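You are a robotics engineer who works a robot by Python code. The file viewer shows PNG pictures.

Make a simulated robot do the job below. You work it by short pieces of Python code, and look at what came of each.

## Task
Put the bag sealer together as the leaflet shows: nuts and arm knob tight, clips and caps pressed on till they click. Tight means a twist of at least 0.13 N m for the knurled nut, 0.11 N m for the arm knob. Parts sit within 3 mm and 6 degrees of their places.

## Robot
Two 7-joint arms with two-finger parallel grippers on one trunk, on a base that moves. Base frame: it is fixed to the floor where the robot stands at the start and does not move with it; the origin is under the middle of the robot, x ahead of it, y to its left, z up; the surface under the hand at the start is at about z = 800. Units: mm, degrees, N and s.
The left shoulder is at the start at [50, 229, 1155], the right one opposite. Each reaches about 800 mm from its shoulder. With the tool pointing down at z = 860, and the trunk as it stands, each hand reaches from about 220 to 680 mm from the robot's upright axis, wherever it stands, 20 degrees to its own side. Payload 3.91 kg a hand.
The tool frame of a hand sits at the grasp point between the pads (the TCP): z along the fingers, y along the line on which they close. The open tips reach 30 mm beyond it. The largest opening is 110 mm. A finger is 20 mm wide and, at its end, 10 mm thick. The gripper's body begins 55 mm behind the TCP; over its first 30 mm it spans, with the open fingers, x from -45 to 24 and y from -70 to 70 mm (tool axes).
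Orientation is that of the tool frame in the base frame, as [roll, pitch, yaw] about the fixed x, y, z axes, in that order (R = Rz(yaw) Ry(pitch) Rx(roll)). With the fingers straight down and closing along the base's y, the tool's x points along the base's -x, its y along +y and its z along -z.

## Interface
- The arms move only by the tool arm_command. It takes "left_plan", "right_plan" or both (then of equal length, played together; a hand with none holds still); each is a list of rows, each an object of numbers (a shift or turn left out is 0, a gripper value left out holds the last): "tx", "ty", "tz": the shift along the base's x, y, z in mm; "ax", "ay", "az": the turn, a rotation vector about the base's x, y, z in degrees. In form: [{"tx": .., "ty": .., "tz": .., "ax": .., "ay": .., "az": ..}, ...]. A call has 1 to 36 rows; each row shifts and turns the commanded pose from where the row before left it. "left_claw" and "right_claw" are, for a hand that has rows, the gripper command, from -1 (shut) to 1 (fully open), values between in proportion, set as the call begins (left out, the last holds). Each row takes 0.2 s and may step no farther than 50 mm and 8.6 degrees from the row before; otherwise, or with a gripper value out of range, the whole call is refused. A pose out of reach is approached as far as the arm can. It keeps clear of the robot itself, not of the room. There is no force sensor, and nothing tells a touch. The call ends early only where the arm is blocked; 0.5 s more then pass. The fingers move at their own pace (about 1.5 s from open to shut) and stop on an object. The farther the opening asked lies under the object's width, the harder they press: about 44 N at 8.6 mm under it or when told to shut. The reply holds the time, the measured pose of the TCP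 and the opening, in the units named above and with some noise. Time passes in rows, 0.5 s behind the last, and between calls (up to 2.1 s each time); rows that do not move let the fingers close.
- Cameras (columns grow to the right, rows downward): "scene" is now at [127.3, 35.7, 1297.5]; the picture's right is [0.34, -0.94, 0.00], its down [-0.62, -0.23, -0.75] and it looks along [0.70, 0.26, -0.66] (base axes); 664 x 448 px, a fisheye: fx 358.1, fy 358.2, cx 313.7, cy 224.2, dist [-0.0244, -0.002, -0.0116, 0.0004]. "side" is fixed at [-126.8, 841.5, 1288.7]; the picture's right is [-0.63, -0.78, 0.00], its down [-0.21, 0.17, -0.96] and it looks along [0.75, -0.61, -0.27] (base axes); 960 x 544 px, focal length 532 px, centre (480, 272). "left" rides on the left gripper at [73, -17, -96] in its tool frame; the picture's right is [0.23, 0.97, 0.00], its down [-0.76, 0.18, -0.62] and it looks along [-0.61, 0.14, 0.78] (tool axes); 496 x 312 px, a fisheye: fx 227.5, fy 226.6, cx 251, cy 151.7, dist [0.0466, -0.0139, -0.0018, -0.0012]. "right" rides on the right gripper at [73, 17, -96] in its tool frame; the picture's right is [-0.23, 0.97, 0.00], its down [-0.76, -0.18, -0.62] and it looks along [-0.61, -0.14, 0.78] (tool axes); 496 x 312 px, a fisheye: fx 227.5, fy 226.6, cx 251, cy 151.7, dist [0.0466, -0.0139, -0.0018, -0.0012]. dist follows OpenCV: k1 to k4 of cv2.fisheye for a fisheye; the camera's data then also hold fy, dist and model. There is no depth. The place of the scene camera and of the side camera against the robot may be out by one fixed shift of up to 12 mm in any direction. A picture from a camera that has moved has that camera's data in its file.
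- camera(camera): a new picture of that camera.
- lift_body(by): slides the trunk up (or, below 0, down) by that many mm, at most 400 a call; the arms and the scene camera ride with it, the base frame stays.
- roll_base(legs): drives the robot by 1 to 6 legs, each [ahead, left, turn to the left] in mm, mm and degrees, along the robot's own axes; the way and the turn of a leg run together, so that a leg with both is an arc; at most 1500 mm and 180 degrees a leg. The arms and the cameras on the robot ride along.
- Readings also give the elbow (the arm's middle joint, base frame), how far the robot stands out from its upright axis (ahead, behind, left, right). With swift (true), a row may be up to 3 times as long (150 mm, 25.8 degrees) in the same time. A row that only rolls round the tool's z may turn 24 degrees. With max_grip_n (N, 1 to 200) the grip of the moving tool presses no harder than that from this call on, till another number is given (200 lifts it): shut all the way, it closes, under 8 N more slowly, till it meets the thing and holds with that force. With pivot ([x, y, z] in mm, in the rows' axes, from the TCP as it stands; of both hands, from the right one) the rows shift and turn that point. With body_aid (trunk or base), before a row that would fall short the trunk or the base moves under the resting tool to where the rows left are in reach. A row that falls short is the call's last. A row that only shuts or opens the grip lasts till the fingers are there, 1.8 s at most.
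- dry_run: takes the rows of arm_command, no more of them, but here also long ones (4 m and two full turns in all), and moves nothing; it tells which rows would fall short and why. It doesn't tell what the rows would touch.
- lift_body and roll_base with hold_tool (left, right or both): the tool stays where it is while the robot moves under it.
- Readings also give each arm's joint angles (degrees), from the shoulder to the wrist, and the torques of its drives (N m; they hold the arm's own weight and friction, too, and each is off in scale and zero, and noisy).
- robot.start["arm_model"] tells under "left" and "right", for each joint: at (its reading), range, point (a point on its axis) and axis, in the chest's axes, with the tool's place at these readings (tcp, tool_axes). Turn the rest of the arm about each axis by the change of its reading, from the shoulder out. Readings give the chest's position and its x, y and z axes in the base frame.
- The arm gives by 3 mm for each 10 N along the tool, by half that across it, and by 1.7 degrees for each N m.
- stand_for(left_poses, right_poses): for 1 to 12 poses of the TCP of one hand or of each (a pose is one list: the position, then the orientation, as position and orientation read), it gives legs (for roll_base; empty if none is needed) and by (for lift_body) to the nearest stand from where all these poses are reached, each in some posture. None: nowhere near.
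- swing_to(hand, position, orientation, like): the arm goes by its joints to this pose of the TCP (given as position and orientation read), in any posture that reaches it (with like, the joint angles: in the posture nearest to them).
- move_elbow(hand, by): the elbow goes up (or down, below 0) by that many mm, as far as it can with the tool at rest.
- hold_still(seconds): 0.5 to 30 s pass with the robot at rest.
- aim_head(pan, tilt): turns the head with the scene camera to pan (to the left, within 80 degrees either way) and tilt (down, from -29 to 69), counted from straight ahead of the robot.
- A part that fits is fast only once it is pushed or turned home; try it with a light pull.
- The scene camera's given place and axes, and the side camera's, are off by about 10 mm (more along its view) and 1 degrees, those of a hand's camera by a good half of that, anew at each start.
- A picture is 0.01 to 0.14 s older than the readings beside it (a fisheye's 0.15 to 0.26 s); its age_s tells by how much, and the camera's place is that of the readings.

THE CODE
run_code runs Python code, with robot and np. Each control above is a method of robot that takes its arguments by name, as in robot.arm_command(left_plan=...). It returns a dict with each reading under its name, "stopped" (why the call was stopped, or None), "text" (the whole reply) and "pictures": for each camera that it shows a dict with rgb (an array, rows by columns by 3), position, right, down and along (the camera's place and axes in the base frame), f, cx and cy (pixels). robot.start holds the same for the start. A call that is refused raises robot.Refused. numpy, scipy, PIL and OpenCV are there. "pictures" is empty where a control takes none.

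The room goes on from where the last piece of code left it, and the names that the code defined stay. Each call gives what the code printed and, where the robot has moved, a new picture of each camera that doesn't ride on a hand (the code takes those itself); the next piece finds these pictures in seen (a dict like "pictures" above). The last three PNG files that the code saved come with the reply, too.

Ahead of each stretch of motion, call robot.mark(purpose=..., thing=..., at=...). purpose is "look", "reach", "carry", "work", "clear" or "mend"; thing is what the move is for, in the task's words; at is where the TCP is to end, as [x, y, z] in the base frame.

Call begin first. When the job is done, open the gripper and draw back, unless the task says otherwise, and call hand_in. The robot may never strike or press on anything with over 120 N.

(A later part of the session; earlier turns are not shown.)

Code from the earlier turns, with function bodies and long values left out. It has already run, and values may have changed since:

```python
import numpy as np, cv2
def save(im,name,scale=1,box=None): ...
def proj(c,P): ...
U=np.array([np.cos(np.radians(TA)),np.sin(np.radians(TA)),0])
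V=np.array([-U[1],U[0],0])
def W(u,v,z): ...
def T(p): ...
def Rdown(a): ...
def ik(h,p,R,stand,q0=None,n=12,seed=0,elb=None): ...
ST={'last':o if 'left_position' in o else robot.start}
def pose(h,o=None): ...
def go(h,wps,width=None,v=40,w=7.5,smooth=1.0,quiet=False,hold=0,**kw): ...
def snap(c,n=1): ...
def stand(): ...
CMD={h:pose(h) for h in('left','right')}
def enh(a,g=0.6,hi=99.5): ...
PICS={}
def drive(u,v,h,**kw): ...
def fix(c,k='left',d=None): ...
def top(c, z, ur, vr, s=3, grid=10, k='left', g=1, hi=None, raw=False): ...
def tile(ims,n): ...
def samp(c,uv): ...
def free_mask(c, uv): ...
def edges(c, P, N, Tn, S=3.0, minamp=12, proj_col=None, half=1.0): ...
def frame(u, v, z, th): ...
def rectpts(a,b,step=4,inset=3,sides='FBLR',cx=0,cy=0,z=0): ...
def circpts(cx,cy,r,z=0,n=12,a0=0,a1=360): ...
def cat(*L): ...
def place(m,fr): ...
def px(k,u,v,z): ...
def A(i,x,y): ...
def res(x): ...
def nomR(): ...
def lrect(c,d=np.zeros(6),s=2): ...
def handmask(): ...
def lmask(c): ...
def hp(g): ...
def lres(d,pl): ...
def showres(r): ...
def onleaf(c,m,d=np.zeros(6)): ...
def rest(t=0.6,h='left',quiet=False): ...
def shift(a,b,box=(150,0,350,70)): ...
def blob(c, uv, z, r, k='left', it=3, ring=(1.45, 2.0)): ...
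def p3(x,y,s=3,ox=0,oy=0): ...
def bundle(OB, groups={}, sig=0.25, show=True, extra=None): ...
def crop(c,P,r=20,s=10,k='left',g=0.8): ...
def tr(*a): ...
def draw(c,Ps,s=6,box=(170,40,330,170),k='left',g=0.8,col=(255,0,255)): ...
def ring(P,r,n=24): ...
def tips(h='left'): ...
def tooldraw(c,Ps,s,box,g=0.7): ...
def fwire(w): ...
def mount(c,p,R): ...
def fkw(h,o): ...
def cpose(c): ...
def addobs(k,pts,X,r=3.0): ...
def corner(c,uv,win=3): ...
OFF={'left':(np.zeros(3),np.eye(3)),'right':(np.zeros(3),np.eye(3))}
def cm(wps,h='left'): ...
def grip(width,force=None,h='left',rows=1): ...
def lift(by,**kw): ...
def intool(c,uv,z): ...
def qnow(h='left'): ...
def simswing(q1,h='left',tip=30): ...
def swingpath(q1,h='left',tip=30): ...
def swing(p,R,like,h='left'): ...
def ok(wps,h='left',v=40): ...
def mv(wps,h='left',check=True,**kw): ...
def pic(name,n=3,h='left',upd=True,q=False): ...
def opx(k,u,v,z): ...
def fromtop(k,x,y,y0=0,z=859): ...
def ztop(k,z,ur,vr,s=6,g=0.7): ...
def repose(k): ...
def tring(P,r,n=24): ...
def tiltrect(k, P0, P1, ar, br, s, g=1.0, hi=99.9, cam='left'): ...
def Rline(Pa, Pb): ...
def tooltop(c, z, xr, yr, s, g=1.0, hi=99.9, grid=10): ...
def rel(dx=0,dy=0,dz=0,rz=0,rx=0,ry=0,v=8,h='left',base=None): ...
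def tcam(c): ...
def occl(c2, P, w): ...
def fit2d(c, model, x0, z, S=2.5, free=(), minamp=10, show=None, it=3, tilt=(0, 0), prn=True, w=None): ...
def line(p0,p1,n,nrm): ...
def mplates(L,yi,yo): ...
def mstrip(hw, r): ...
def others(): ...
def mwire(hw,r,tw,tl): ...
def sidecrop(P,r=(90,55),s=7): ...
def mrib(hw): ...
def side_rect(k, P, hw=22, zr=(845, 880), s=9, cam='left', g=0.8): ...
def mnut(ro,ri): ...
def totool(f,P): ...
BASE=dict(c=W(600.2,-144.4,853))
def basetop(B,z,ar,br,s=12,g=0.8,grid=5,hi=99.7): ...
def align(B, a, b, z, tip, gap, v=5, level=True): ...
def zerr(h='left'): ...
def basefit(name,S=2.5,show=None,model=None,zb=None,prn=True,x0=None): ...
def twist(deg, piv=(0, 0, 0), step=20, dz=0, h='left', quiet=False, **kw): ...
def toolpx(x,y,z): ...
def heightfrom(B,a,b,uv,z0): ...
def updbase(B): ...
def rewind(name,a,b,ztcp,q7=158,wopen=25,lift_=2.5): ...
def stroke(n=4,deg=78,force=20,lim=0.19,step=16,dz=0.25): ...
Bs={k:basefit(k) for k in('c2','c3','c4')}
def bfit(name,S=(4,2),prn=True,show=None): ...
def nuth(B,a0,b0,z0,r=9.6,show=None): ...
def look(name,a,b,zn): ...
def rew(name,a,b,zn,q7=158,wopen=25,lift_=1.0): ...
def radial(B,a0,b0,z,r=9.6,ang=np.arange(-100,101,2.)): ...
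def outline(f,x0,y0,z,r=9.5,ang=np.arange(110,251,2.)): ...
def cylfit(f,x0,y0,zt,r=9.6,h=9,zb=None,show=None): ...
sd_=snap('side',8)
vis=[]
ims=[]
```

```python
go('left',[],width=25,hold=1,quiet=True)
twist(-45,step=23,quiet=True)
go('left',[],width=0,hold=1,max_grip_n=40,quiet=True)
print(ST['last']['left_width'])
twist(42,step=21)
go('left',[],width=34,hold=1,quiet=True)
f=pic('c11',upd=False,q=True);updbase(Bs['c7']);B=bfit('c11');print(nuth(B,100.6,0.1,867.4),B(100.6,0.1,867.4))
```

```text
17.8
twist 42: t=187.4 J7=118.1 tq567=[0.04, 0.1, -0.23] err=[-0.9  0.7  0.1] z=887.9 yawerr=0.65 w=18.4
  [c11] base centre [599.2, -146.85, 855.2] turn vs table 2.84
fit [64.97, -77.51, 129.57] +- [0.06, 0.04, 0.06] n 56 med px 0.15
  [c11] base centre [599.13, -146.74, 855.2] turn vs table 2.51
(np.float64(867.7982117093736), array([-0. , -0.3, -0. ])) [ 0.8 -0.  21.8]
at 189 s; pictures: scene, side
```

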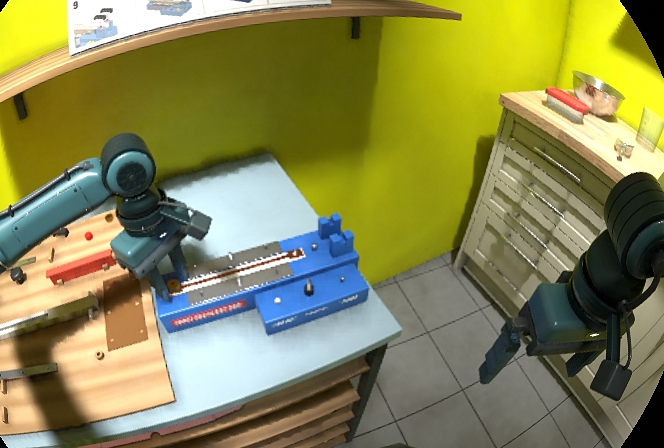

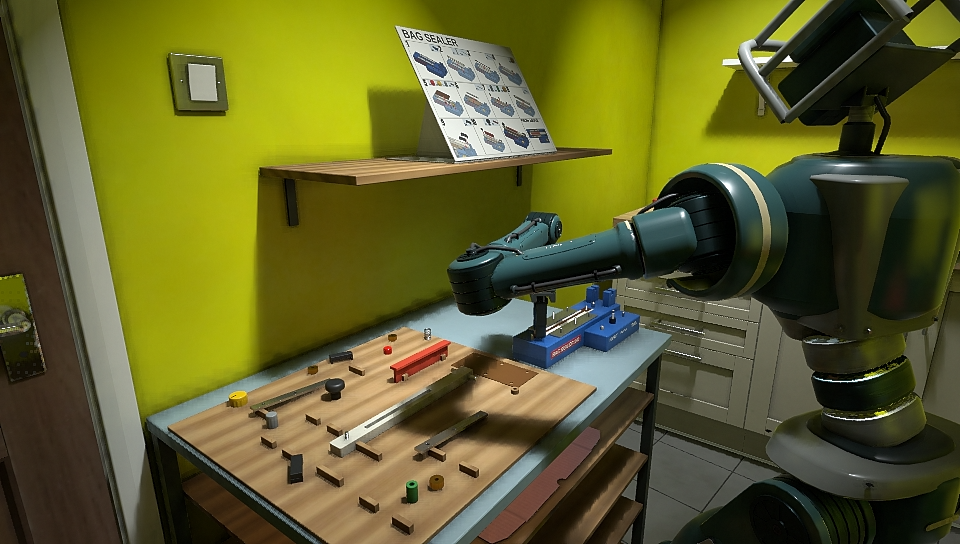

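```python
updbase(Bs['c7'])
def BW(a,b,z):
    th=np.radians(BASE['th']);ea=np.sin(th)*U+np.cos(th)*V;eb=np.cos(th)*U-np.sin(th)*V
    P=BASE['c']+a*ea+b*eb;P=P.copy();P[2]=z;return P
print(T(BW(-100.6,0,867)),T(BW(100.6,0,867)),stand(),OFF['left'][0])
q=qnow()
for nm,P,yw in(('nutB',W(499.2,395,842),-90),('studR',BW(-100.6,0,892),-90),('studR',BW(-100.6,0,892),-120)):
    s=ik('left',P,Rdown(yw),stand(),q0=q,n=1,elb=1060)
    print(nm,yw,[(x[0].round().tolist(),T(x[1]).round().tolist()) for x in s])
```

```text
[ 594.9 -246.7  867. ] [604.5 -45.7 867. ] [108.5, -19.8, 1138.9, np.float64(-19.44607375824502)] [ 0.2 -0.4  0.5]
nutB -90 [([108.0, 141.0, -112.0, 112.0, 73.0, -85.0, 97.0], [201.0, 414.0, 1062.0])]
studR -90 [([59.0, 16.0, -52.0, 79.0, 54.0, -109.0, 170.0], [529.0, 34.0, 996.0])]
studR -120 [([73.0, 22.0, -75.0, 79.0, 73.0, -95.0, 147.0], [560.0, 51.0, 1059.0])]
at 189 s; pictures: none, as the robot has not moved
```

```python
OFF['left']=(pose('left')[0]+W(0.6,-0.3,0.3)-CMD['left'][0],np.eye(3));print(T(OFF['left'][0]))
robot.mark(purpose='reach',thing='knurled nut',at=[float(x) for x in W(499.2,395,842)])
p,R=CMD['left']
mv([(W(604,-45,915),None,25),(W(590,10,925),Rdown(-135)),(W(505,370,905),Rdown(-97)),(W(499.2,395,885),Rdown(-95),25),(W(499.2,395,862),Rdown(-95),20)],width=34,hold=3)
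f=pic('d1')
p,R=cpose(f);t=R.T@(W(499.2,395,820.3)-p);print(t)
sh=[];x=fit2d(f,lambda:cat(circpts(0,0,9.6,n=30,a0=80,a1=280),circpts(0,0,2.9,n=12)),[t[0],t[1],0],t[2],S=3,minamp=4,show=sh)
save(tile([tooldraw(f,sh[0],5,(170,20,330,150)),tooltop(f,t[2],(-40,40),(-40,40),8,g=0.7)],2),'a.png')
```

```text
[-0.7  0.1  1.7]
t=192.6 uvz=[500.4 396.5 860.4] err=[0.5 1.6 0.1] rerr=[-0.28, 0.22, 0.2] yaw=-94.80 w=34.2 q=[56.5, 130.9, -99.1, 112.1, 100.2, -50.4, 93.7] elb=[ 265.5  414.6 1238.4] tq=[-3.15, 9.6, 4.18, -0.55, 0.02, -0.02, 0.02] stop=None
[d1] uvz=[500.21, 395.46, 860.83] yaw=-94.78 lean(u,v)=[-0.2, -0.3] off=[0.3 0.6 0.6] cam-read=[-0.7 -1.2  0.7]
[ 0.3  0.8 40.5]
fit [0.8, 1.11, -0.0] +- [0.09, 0.05, 5.0] n 39 med px 0.17
at 193 s; pictures: scene, side, a.png
```

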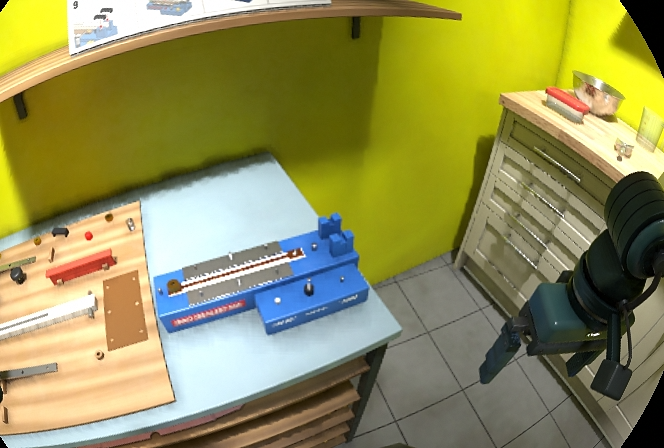

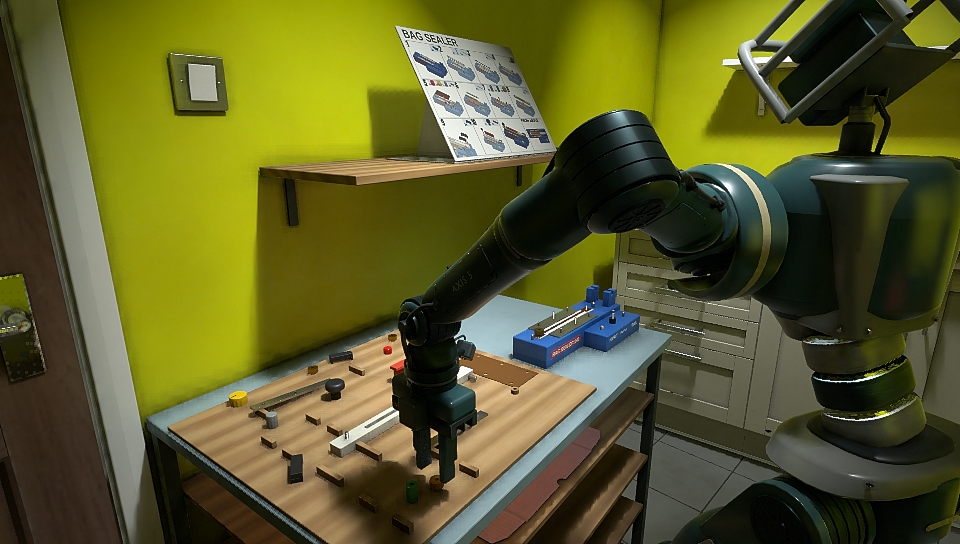

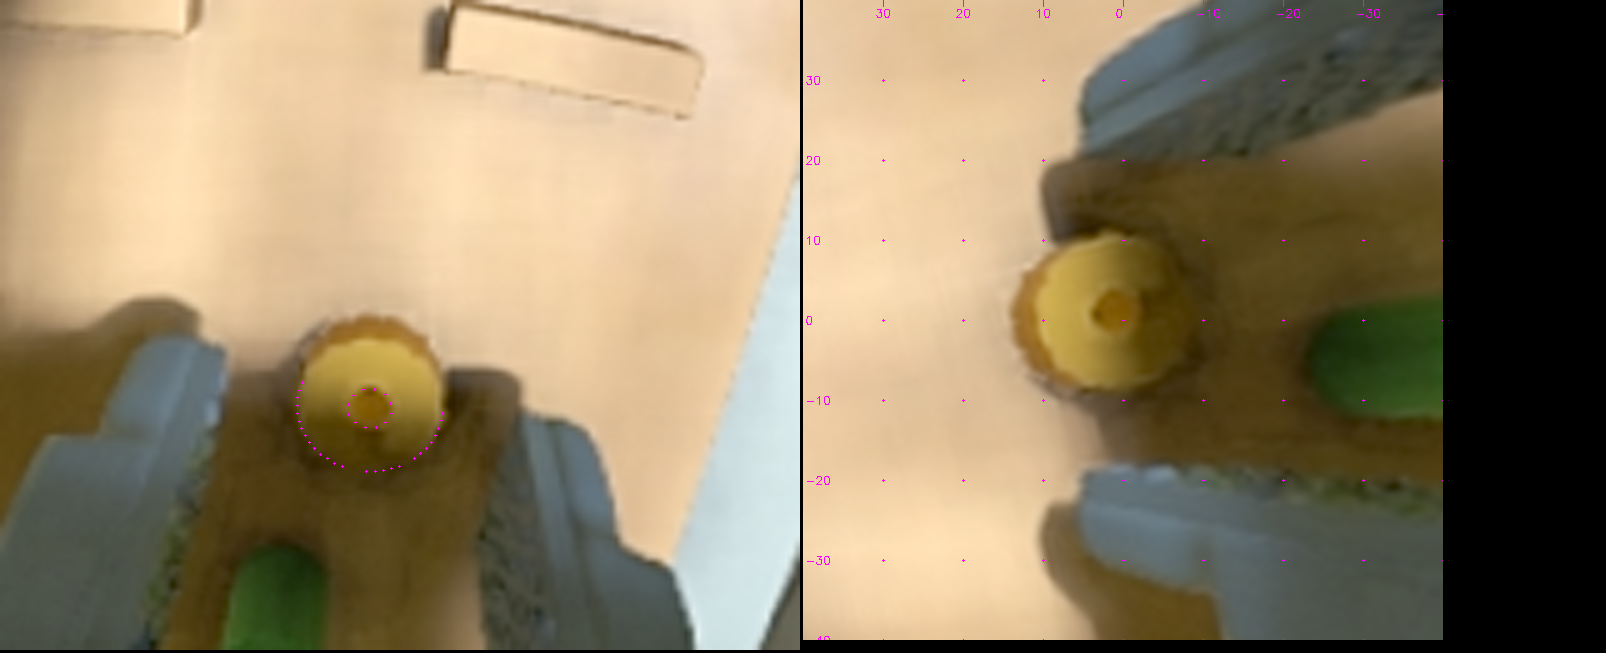

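```python
go('left',[rel(0.9,1.1,18.4,v=14)],quiet=True)
go('left',[],width=0,hold=1,max_grip_n=20)
S2=BW(-100.6,0,909)
robot.mark(purpose='carry',thing='knurled nut',at=[float(x) for x in BW(-100.6,0,892.5)])
mv([(W(499.5,394,880),None,25),(W(510,350,920),Rdown(-96)),(S2+W(-3,25,18),Rdown(-109)),(S2,Rdown(-110),15)],hold=3)
f=pic('d2');sh=[];B=bfit('d2',show=sh)
x=fit2d(f,lambda:cat(circpts(0,0,9.6,n=30,a0=100,a1=260),circpts(0,0,2.9,n=12)),[0,0,0],22,S=2.5,minamp=4,show=sh)
print(B(-100.6,0,867))
save(tooldraw(f,np.vstack(sh),3,(0,0,496,312)),'a.png');save(basetop(B,855.2,(-140,-70),(-25,25),s=10),'b.png')
```

```text
t=194.7 uvz=[497.3 394.2 842. ] err=[-1.4  0.1  0.1] rerr=[-0.28, 0.22, 0.2] yaw=-94.80 w=18.0 q=[56.5, 129.1, -102.1, 111.6, 98.7, -47.4, 94.7] elb=[ 275.4  415.4 1235.6] tq=[-2.7, 8.99, 4.12, -0.75, 0.01, -0.01, 0.04] stop=None
t=199.6 uvz=[ 594.3 -245.3  908.9] err=[-0.3  1.9  0.5] rerr=[-0.04, 0.32, -0.08] yaw=-110.30 w=17.8 q=[69.5, 21.0, -65.8, 79.9, 67.9, -102.3, 155.1] elb=[ 552.    47.2 1042.6] tq=[15.11, 0.44, 5.01, 2.63, 0.05, -0.03, 0.03] stop=None
[d2] uvz=[594.08, -246.67, 908.76] yaw=-110.18 lean(u,v)=[-0.14, 0.27] off=[-0.5  0.6  0.3] cam-read=[-0.7 -1.7 -0.5]
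  [d2] base centre [597.37, -144.86, 855.2] turn vs table 2.53
fit [-96.48, 31.81, 162.37] +- [0.15, 0.28, 0.28] n 16 med px 0.11
  [d2] base centre [597.38, -144.89, 855.2] turn vs table 2.55
fit [0.81, -0.38, 13.89] +- [0.08, 0.09, 1.89] n 29 med px 0.12
[-0.6  1.4 41.8]
at 200 s; pictures: scene, side, a.png, b.png
```

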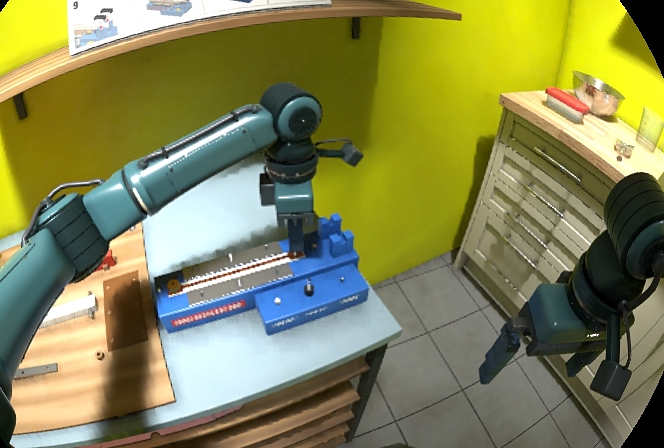

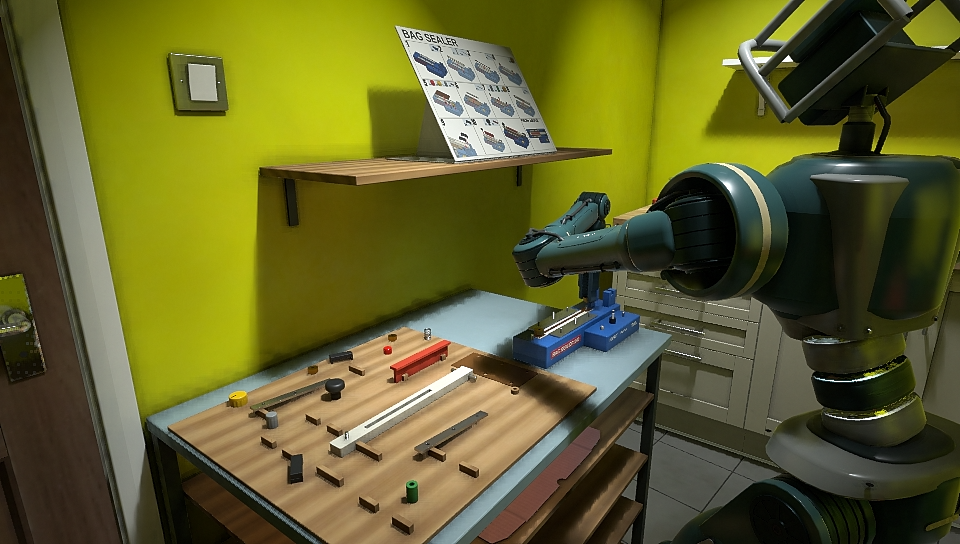

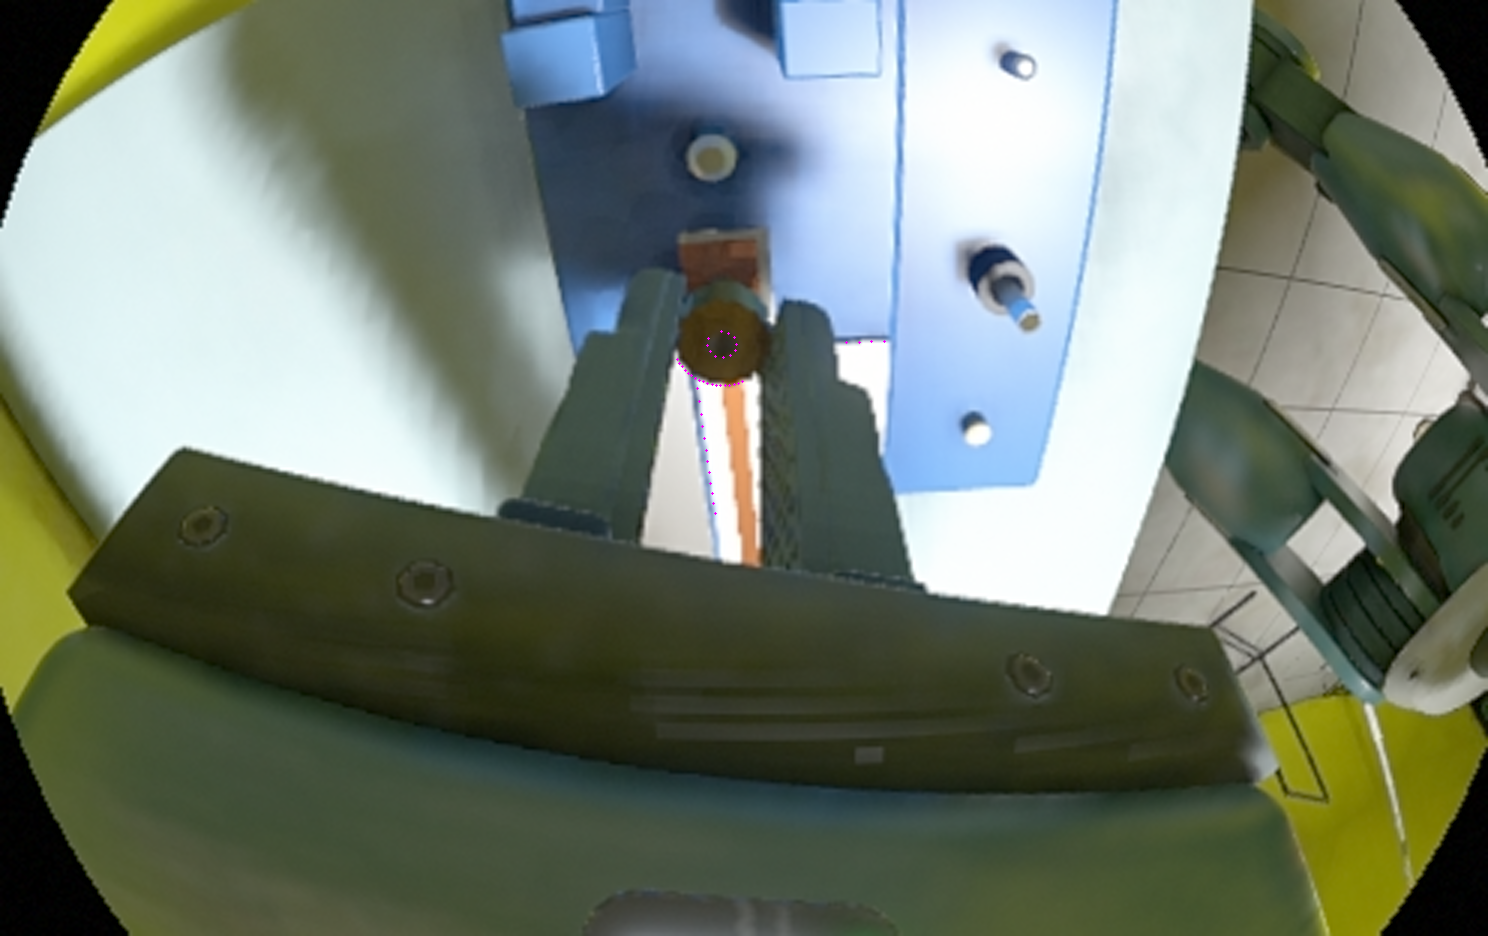

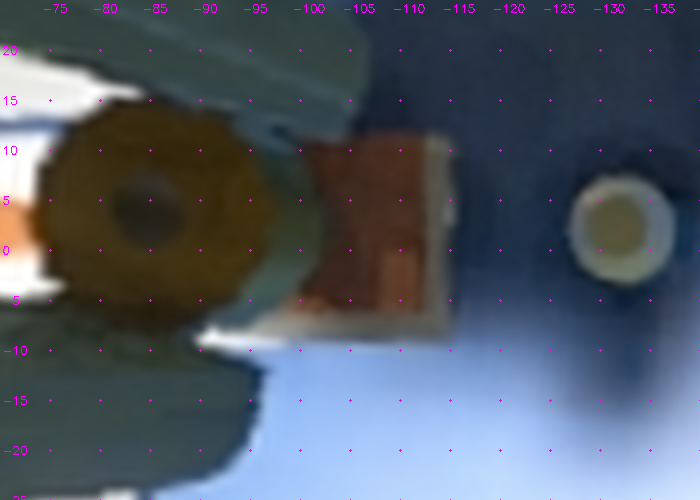

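```python
good={}
for k,f in PICS.items():
    if k[0] in 'cd' or k in('n5','n6','n7','n8','n9','n10','n11','n12','n13'): continue
    c=fix(f);out=[]
    for a_ in(-100,-132,-170):
        P=W(600,-144.5+a_,860);uv=proj(c,P)[0];d=P-c['position']
        out.append(bool(10<uv[0]<486 and 5<uv[1]<143+(uv[0]-60)*0.17 and d@c['along']>0))
    p,R=cpose(f);x=T(R[:,0])
    if any(out): print(k,out,T(p),round(np.degrees(np.arctan2(x[1],x[0]))),f['w'],round(np.linalg.norm(d)))
```

```text
Traceback (most recent call last):
  File "code113", line 10, in <module>
    if any(out): print(k,out,T(p),round(np.degrees(np.arctan2(x[1],x[0]))),f['w'],round(np.linalg.norm(d)))
                                                                           ~^^^^^
KeyError: 'w'
at 200 s; pictures: none, as the robot has not moved
```

```python
for k,f in PICS.items():
    if k[0] in 'cd' or 'w' not in f: continue
    c=fix(f);out=[]
    for a_ in(-100,-132,-170):
        P=W(600,-144.5+a_,860);uv=proj(c,P)[0];d=P-c['position']
        out.append(bool(10<uv[0]<486 and 5<uv[1]<143+(uv[0]-60)*0.17 and d@c['along']>0))
    p,R=cpose(f);x=T(R[:,0])
    if any(out): print(k,out,T(p),round(np.degrees(np.arctan2(x[1],x[0]))),f['w'],round(np.linalg.norm(d)))
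print([ (k,T(PICS[k]['position'])) for k in PICS if 'w' not in PICS[k]])
```

```text
u1 [True, True, True] [ 526.8 -230.5  931.6] 170 4.8 235
u2 [True, False, False] [ 530.8 -239.5  905.7] 170 4.8 211
[('L1', array([ 465.6,  -27.7, 1161.8])), ('L0', array([ 316.1,  203.8, 1161.5]))]
at 200 s; pictures: none, as the robot has not moved
```

```python
keep=dict(BASE)
BASE['c']=W(600,-144.5,855.2);BASE['th']=0.0
sh=[];Bu1=bfit('u1',show=sh);
BASE['c']=W(600,-144.5,855.2);BASE['th']=0.0
Bu2=bfit('u2')
updbase(Bs['c7'])
save(tooldraw(PICS['u1'],sh[0],3,(0,0,496,312)),'a.png')
save(tile([basetop(Bu1,852.2,(-200,-50),(-50,60),s=6,grid=10),basetop(Bu1,866,(-200,-50),(-50,60),s=6,grid=10),basetop(Bs['d2'],852.2,(-200,-50),(-50,60),s=6,grid=10),basetop(Bu2,852.2,(-200,-50),(-50,60),s=6,grid=10)],2),'b.png')
```

```text
[u1] base centre [598.74, -144.18, 855.2] turn vs table -0.01
fit [-55.18, 97.94, 79.91] +- [0.06, 0.2, 0.08] n 113 med px 0.16
  [u1] base centre [598.68, -144.18, 855.2] turn vs table 0.11
  [u2] base centre [600.03, -143.08, 855.2] turn vs table 0.18
fit [-50.94, 107.34, 79.9] +- [0.05, 0.13, 0.07] n 94 med px 0.11
  [u2] base centre [600.11, -143.09, 855.2] turn vs table 0.15
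at 200 s; pictures: a.png, b.png
```

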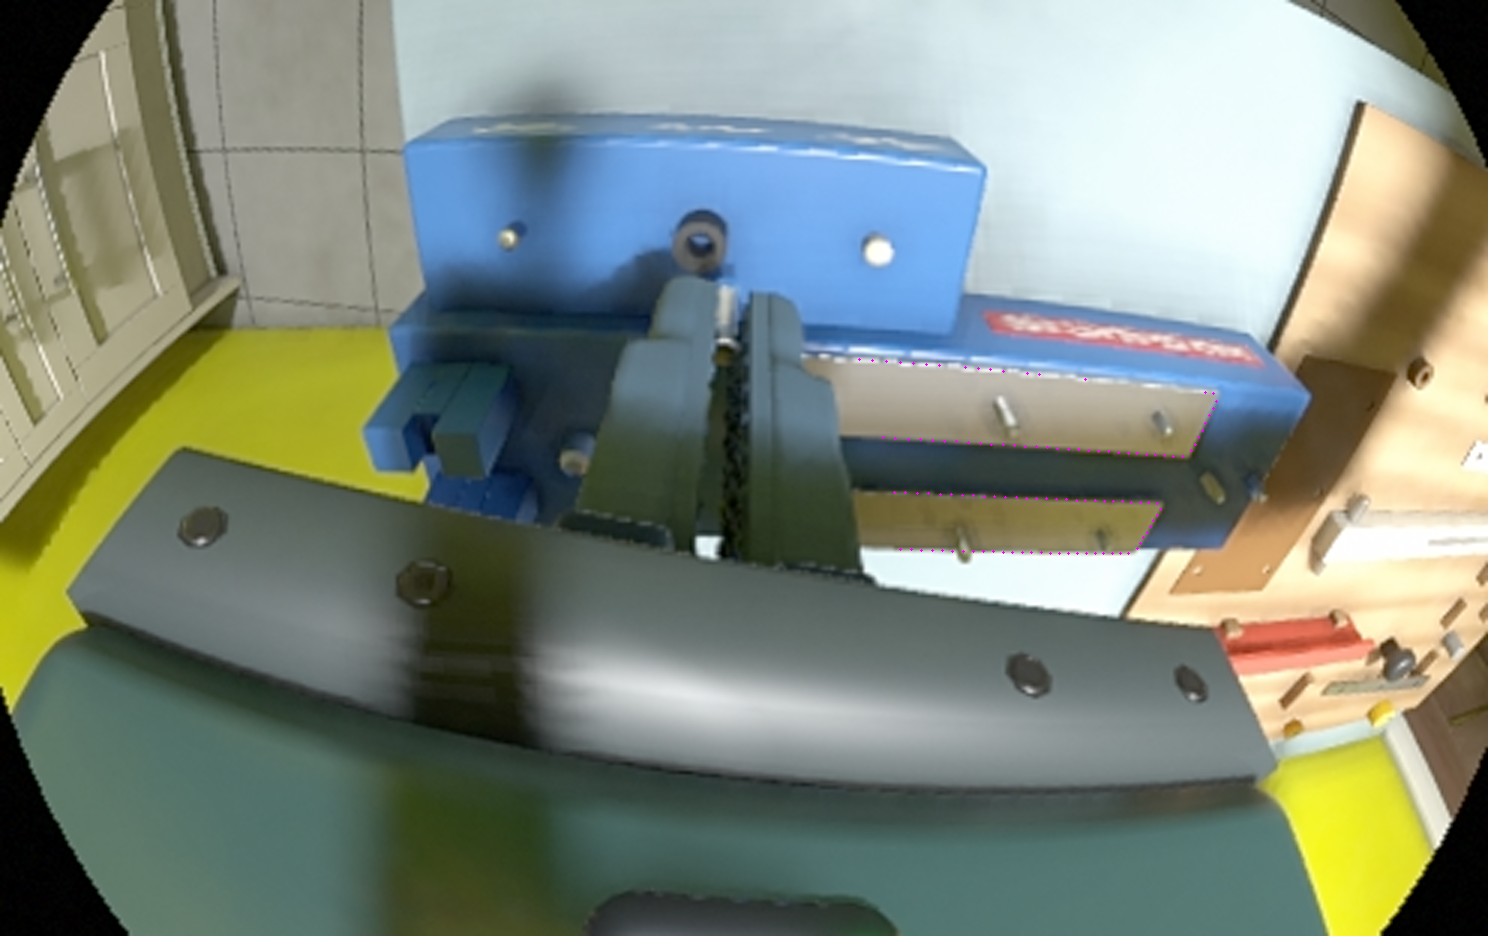

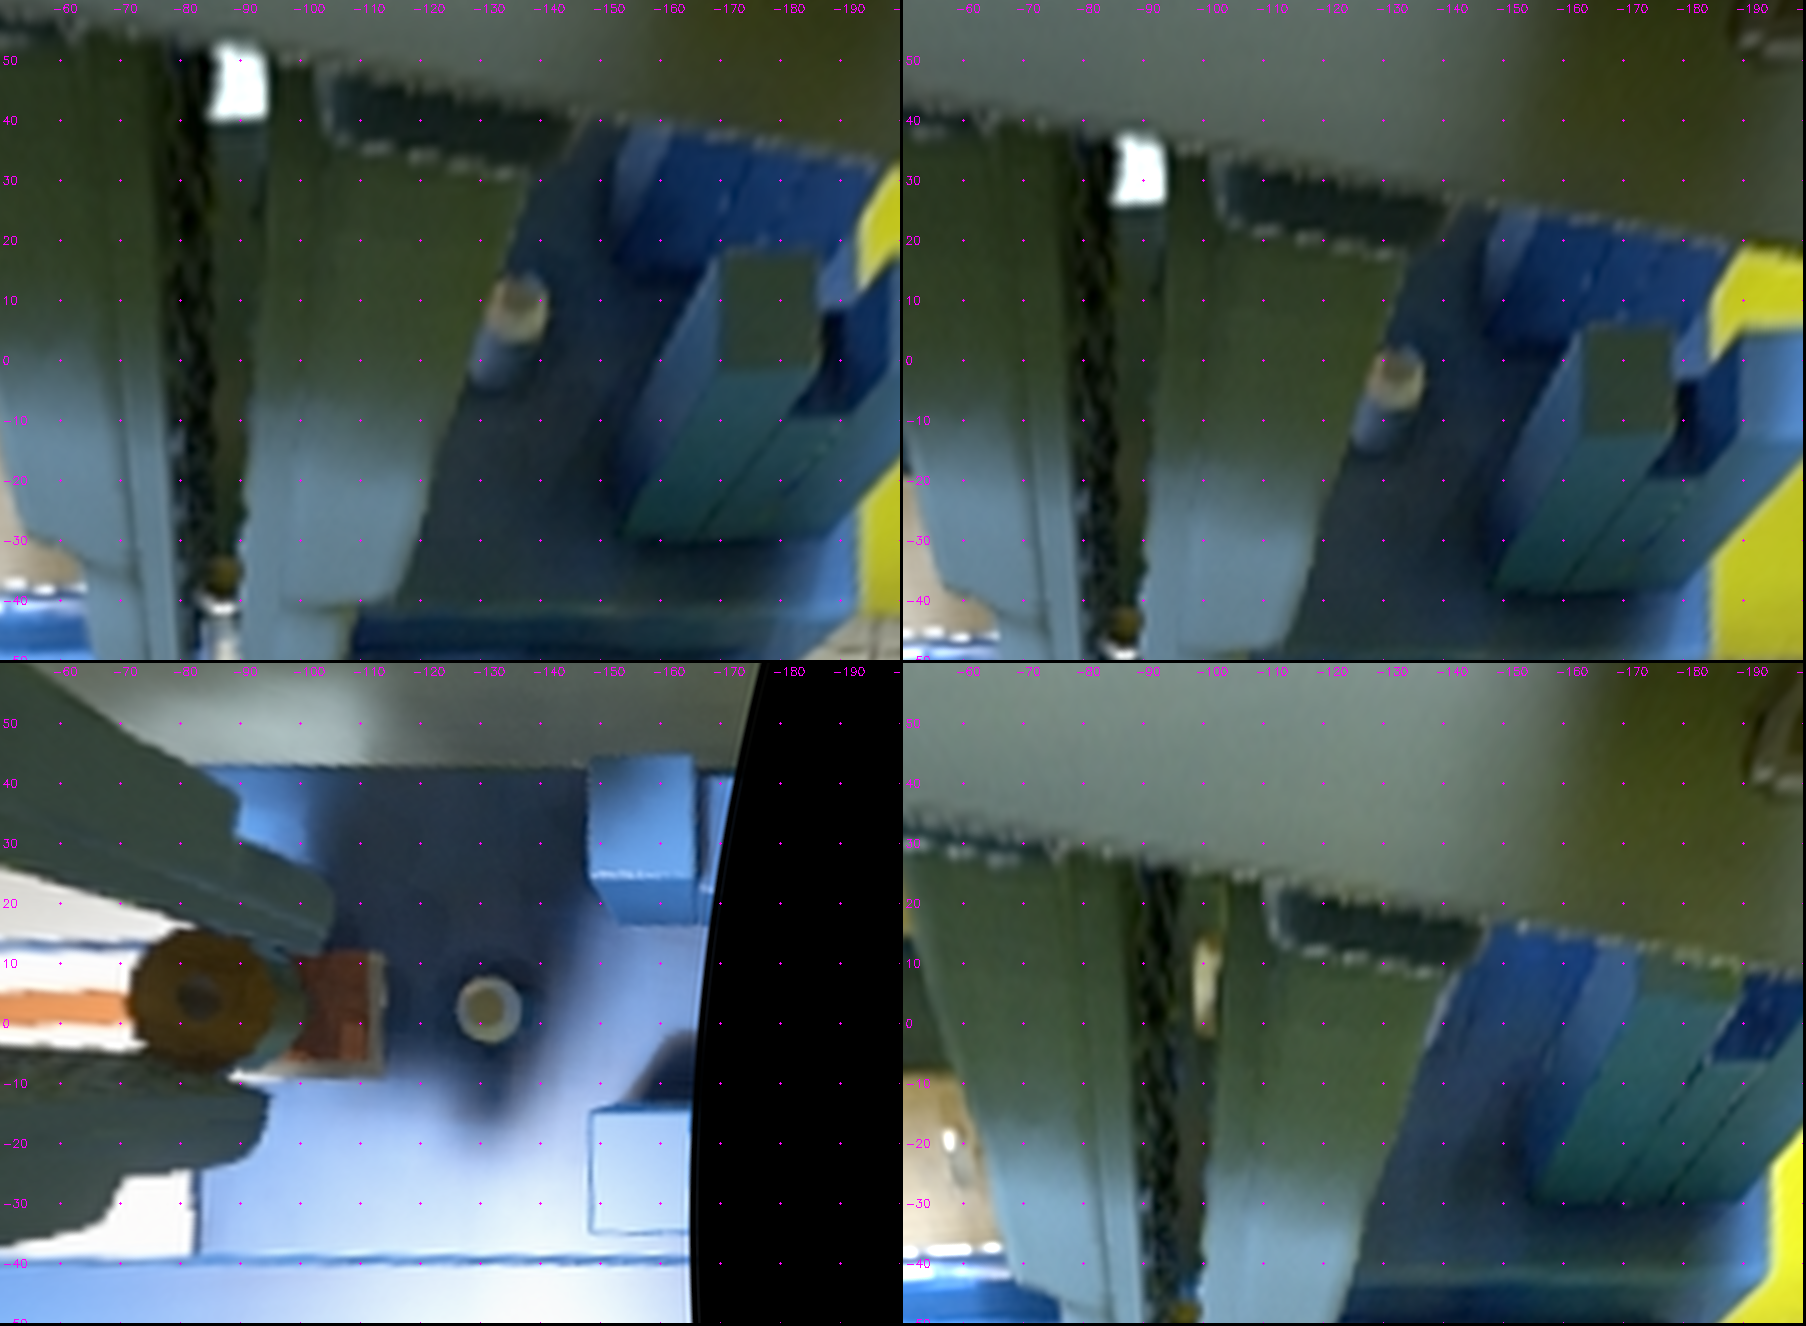

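```python
def zl(m,z): P,N,Tn=m;P=P.copy();P[:,2]=z;return P,N,Tn
def mbase(): return cat(mplates(83.5,11.55,39.75),*[zl(line((a0,s*41.1),(a1,s*41.1),20,(0,s)),-3.0) for s in(-1,1) for a0,a1 in((-145,-90),(90,128))])
B=Bs['d2'];t=B(-100.6,2.1,867);d=t[:2]-np.array([0.8,-0.4]);print(t,d)
go('left',[rel(d[0],d[1],4.5,v=5)],hold=2);z0=zerr()
go('left',[rel(0,0,7.0,v=3.5)],hold=1);print('zerr',z0,zerr())
```

```text
[-1.3 -0.6 41.8] [-2.1 -0.2]
t=200.3 uvz=[ 594.4 -243.4  903.4] err=[-1.1  1.9 -0.6] rerr=[-0.04, 0.32, -0.08] yaw=-110.30 w=17.8 q=[69.0, 21.3, -65.9, 80.0, 67.7, -101.9, 154.9] elb=[ 552.    48.1 1038. ] tq=[15.28, -0.54, 4.85, 2.47, 0.06, -0.09, -0.03] stop=None
t=201.2 uvz=[ 594.  -244.3  899.2] err=[-1.6  1.   2.2] rerr=[0.05, 0.29, 0.02] yaw=-110.20 w=17.8 q=[68.5, 21.2, -66.1, 80.0, 67.2, -101.4, 155.1] elb=[ 550.5   47.3 1037.6] tq=[14.32, -0.94, 4.42, 2.83, 0.09, 0.05, 0.02] stop=None
zerr -0.5626627009953609 2.2371987332389836
at 201 s; pictures: scene, side
```

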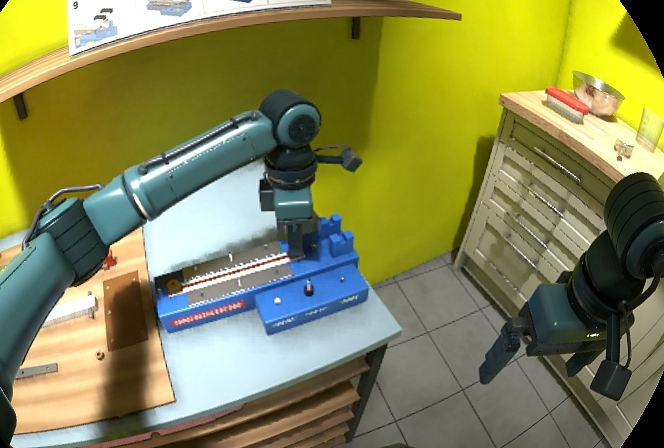

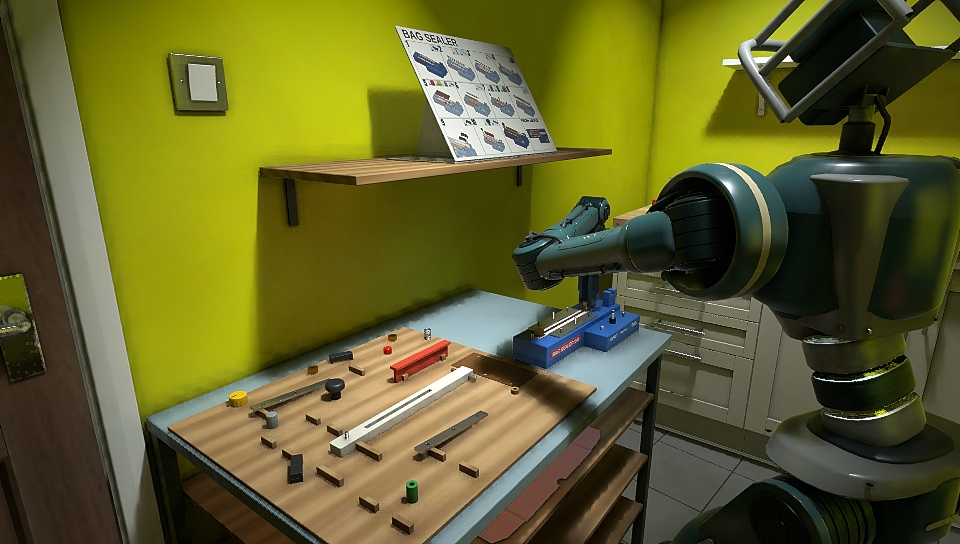

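```python
rest(0.5);print(zerr())
def bfit(name,S=(4,2),prn=True,show=None,model=None):
    for s_ in S:
        B=basefit(name,S=s_,model=model or mbase,prn=prn and s_==S[-1],show=show if s_==S[-1] else None);updbase(B)
    Bs[name]=B;return B
updbase(Bs['c7'])
f=pic('d3',upd=False);sh=[];B=bfit('d3',show=sh,S=(3,1.5))
x=fit2d(f,lambda:cat(circpts(0,0,9.6,n=30,a0=100,a1=260),circpts(0,0,2.9,n=12)),[0.8,-0.4,0],22,S=2.5,minamp=4,show=sh)
print(B(-100.6,0,867))
save(tooldraw(f,np.vstack(sh),3,(0,0,496,312)),'a.png');save(basetop(B,855.2,(-145,-70),(-45,45),s=10),'b.png')
```

```text
t=201.7 uvz=[ 594.  -244.4  899.2] err=[-1.6  0.9  2.2] rerr=[0.02, 0.19, -0.08] yaw=-110.30 w=17.8 q=[68.5, 21.2, -66.1, 80.0, 67.2, -101.4, 155.1] elb=[ 550.5   47.3 1037.6] tq=[14.69, -0.6, 4.7, 2.93, 0.33, 0.01, -0.02] stop=None
2.2371987332389836
[d3] uvz=[594.36, -245.69, 898.81] yaw=-110.26 lean(u,v)=[-0.07, 0.33] off=[-1.2 -0.4  1.8] cam-read=[ 0.5 -1.6 -1. ]
  [d3] base centre [599.66, -144.68, 855.2] turn vs table 2.24
fit [-97.35, 29.6, 162.23] +- [9.59, 3.06, 0.09] n 32 med px 0.16
  [d3] base centre [600.25, -143.86, 855.2] turn vs table 2.49
fit [0.79, -0.43, 15.07] +- [0.07, 0.11, 1.94] n 28 med px 0.15
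[-1.6 -1.1 31.8]
at 202 s; pictures: scene, side, a.png, b.png
```

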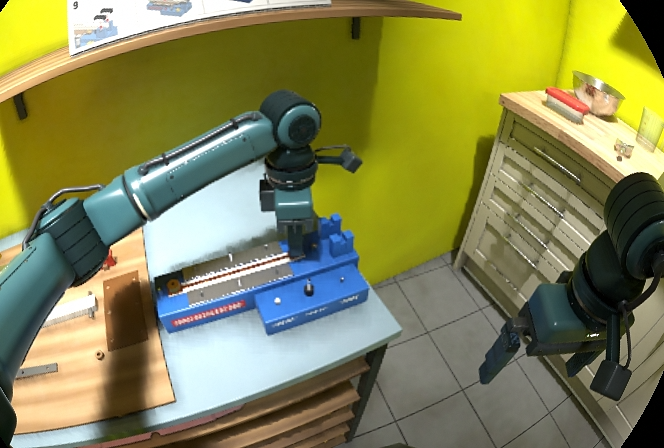

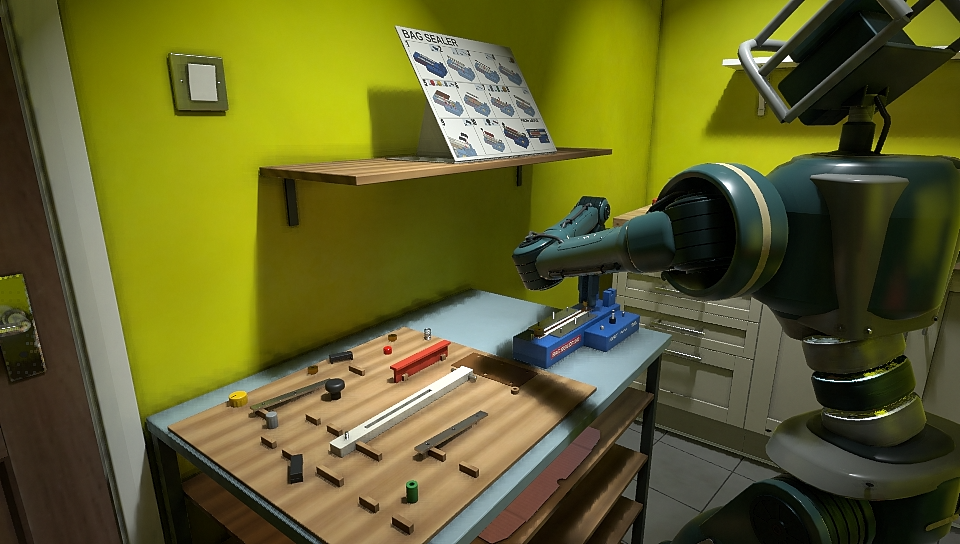

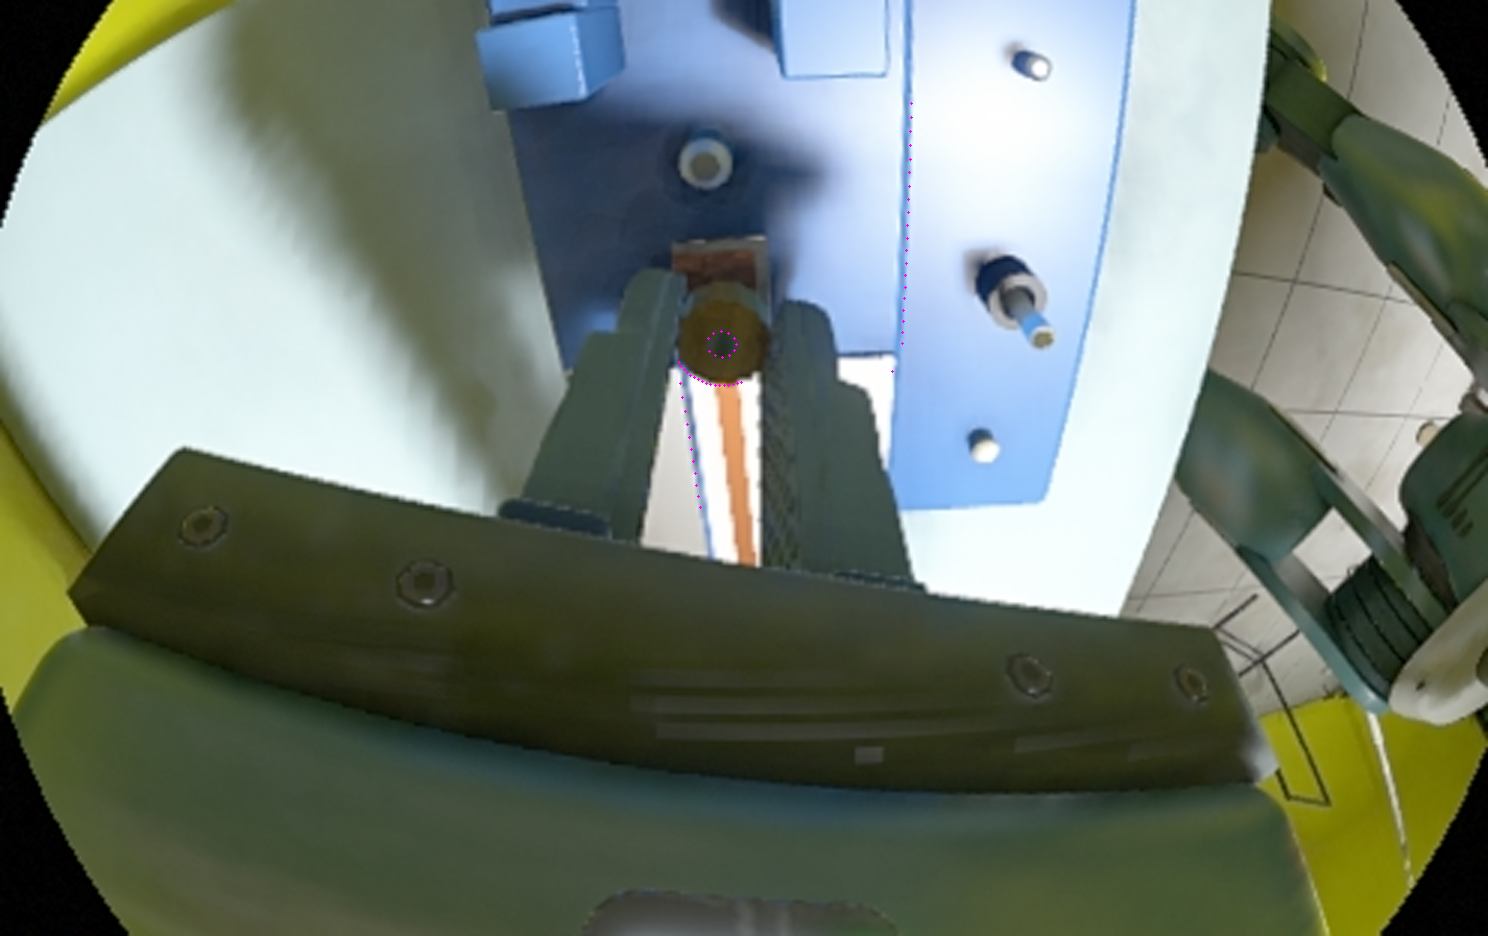

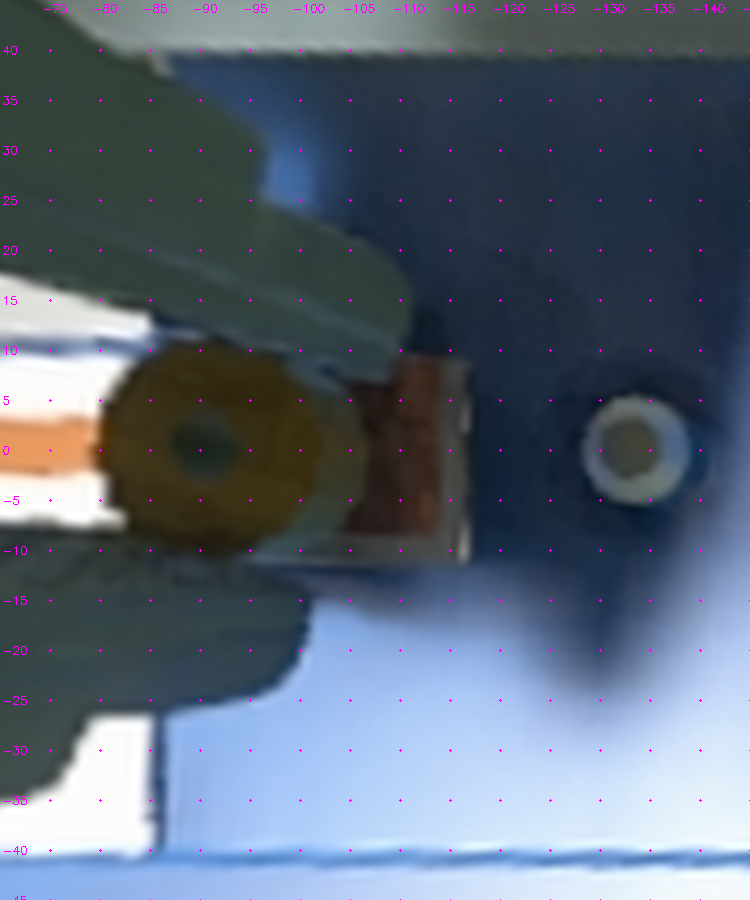

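```python
t=B(-102.1,-0.2,867);d=t[:2]-np.array([0.8,-0.4]);print(t,d)
go('left',[rel(d[0],d[1],0,v=0.8)],hold=2);print(zerr())
```

```text
[-0.1 -1.3 31.8] [-0.9 -0.9]
t=202.8 uvz=[ 594.9 -244.1  897.5] err=[-1.8  0.6  0.5] rerr=[-0.03, 0.64, -0.08] yaw=-110.30 w=17.8 q=[68.5, 21.3, -66.0, 79.6, 67.4, -101.3, 154.6] elb=[ 550.9   46.2 1039.4] tq=[15.36, 2.35, 5.03, 1.89, -0.68, -0.26, 0.01] stop=None
0.530118068885713
at 203 s; pictures: scene, side
```

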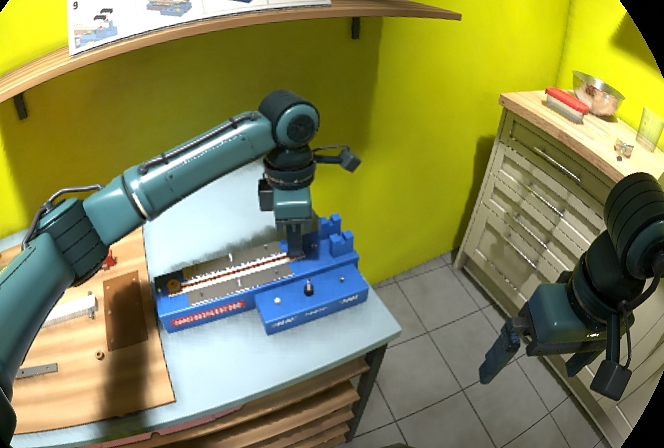

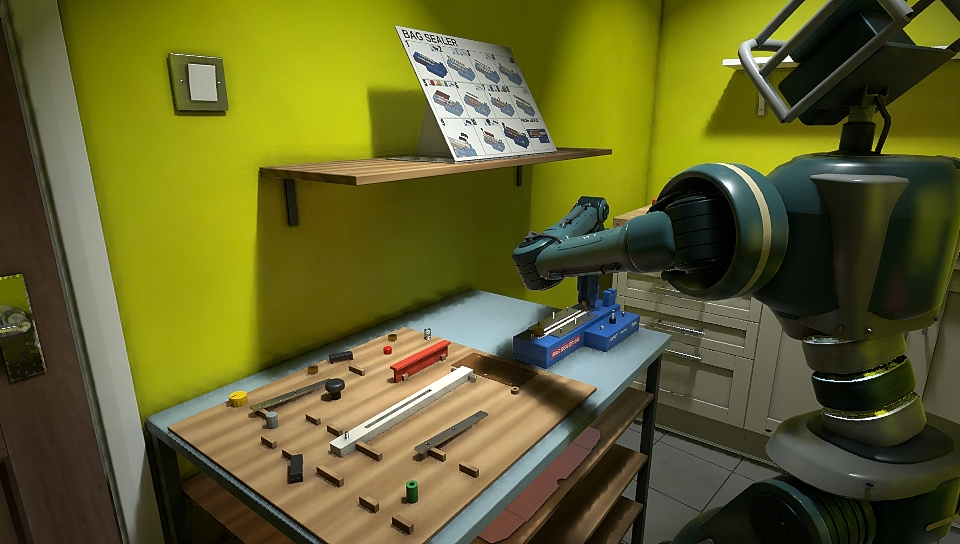

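```python
go('left',[rel(0.1,0.4,5.6,v=4)],hold=1)
robot.mark(purpose='work',thing='knurled nut',at=[float(x) for x in BW(-100.6,0,890)])
twist(158,piv=(0.8,-0.3,0),step=23,dz=0.35);twist(155,piv=(0.8,-0.3,0),step=23,dz=0.35)
```

```text
t=203.6 uvz=[ 594.8 -243.7  893.6] err=[-1.5  1.   2.2] rerr=[-0.23, 0.39, 0.02] yaw=-110.20 w=18.2 q=[67.9, 21.4, -66.1, 80.0, 66.8, -100.7, 154.7] elb=[ 550.5   49.6 1038.1] tq=[14.56, 2.26, 4.46, 2.21, -0.1, -1.2, -0.03] stop=None
twist 158: t=205.5 J7=-0.9 tq567=[-0.75, 0.24, -0.09] err=[-1.7  1.9  1.9] z=892.9 yawerr=-0.29 w=18.0
twist 155: t=207.3 J7=-154.7 tq567=[-0.25, -0.64, -0.06] err=[-1.2  0.8  2.4] z=893.1 yawerr=-0.19 w=18.0
at 207 s; pictures: scene, side
```

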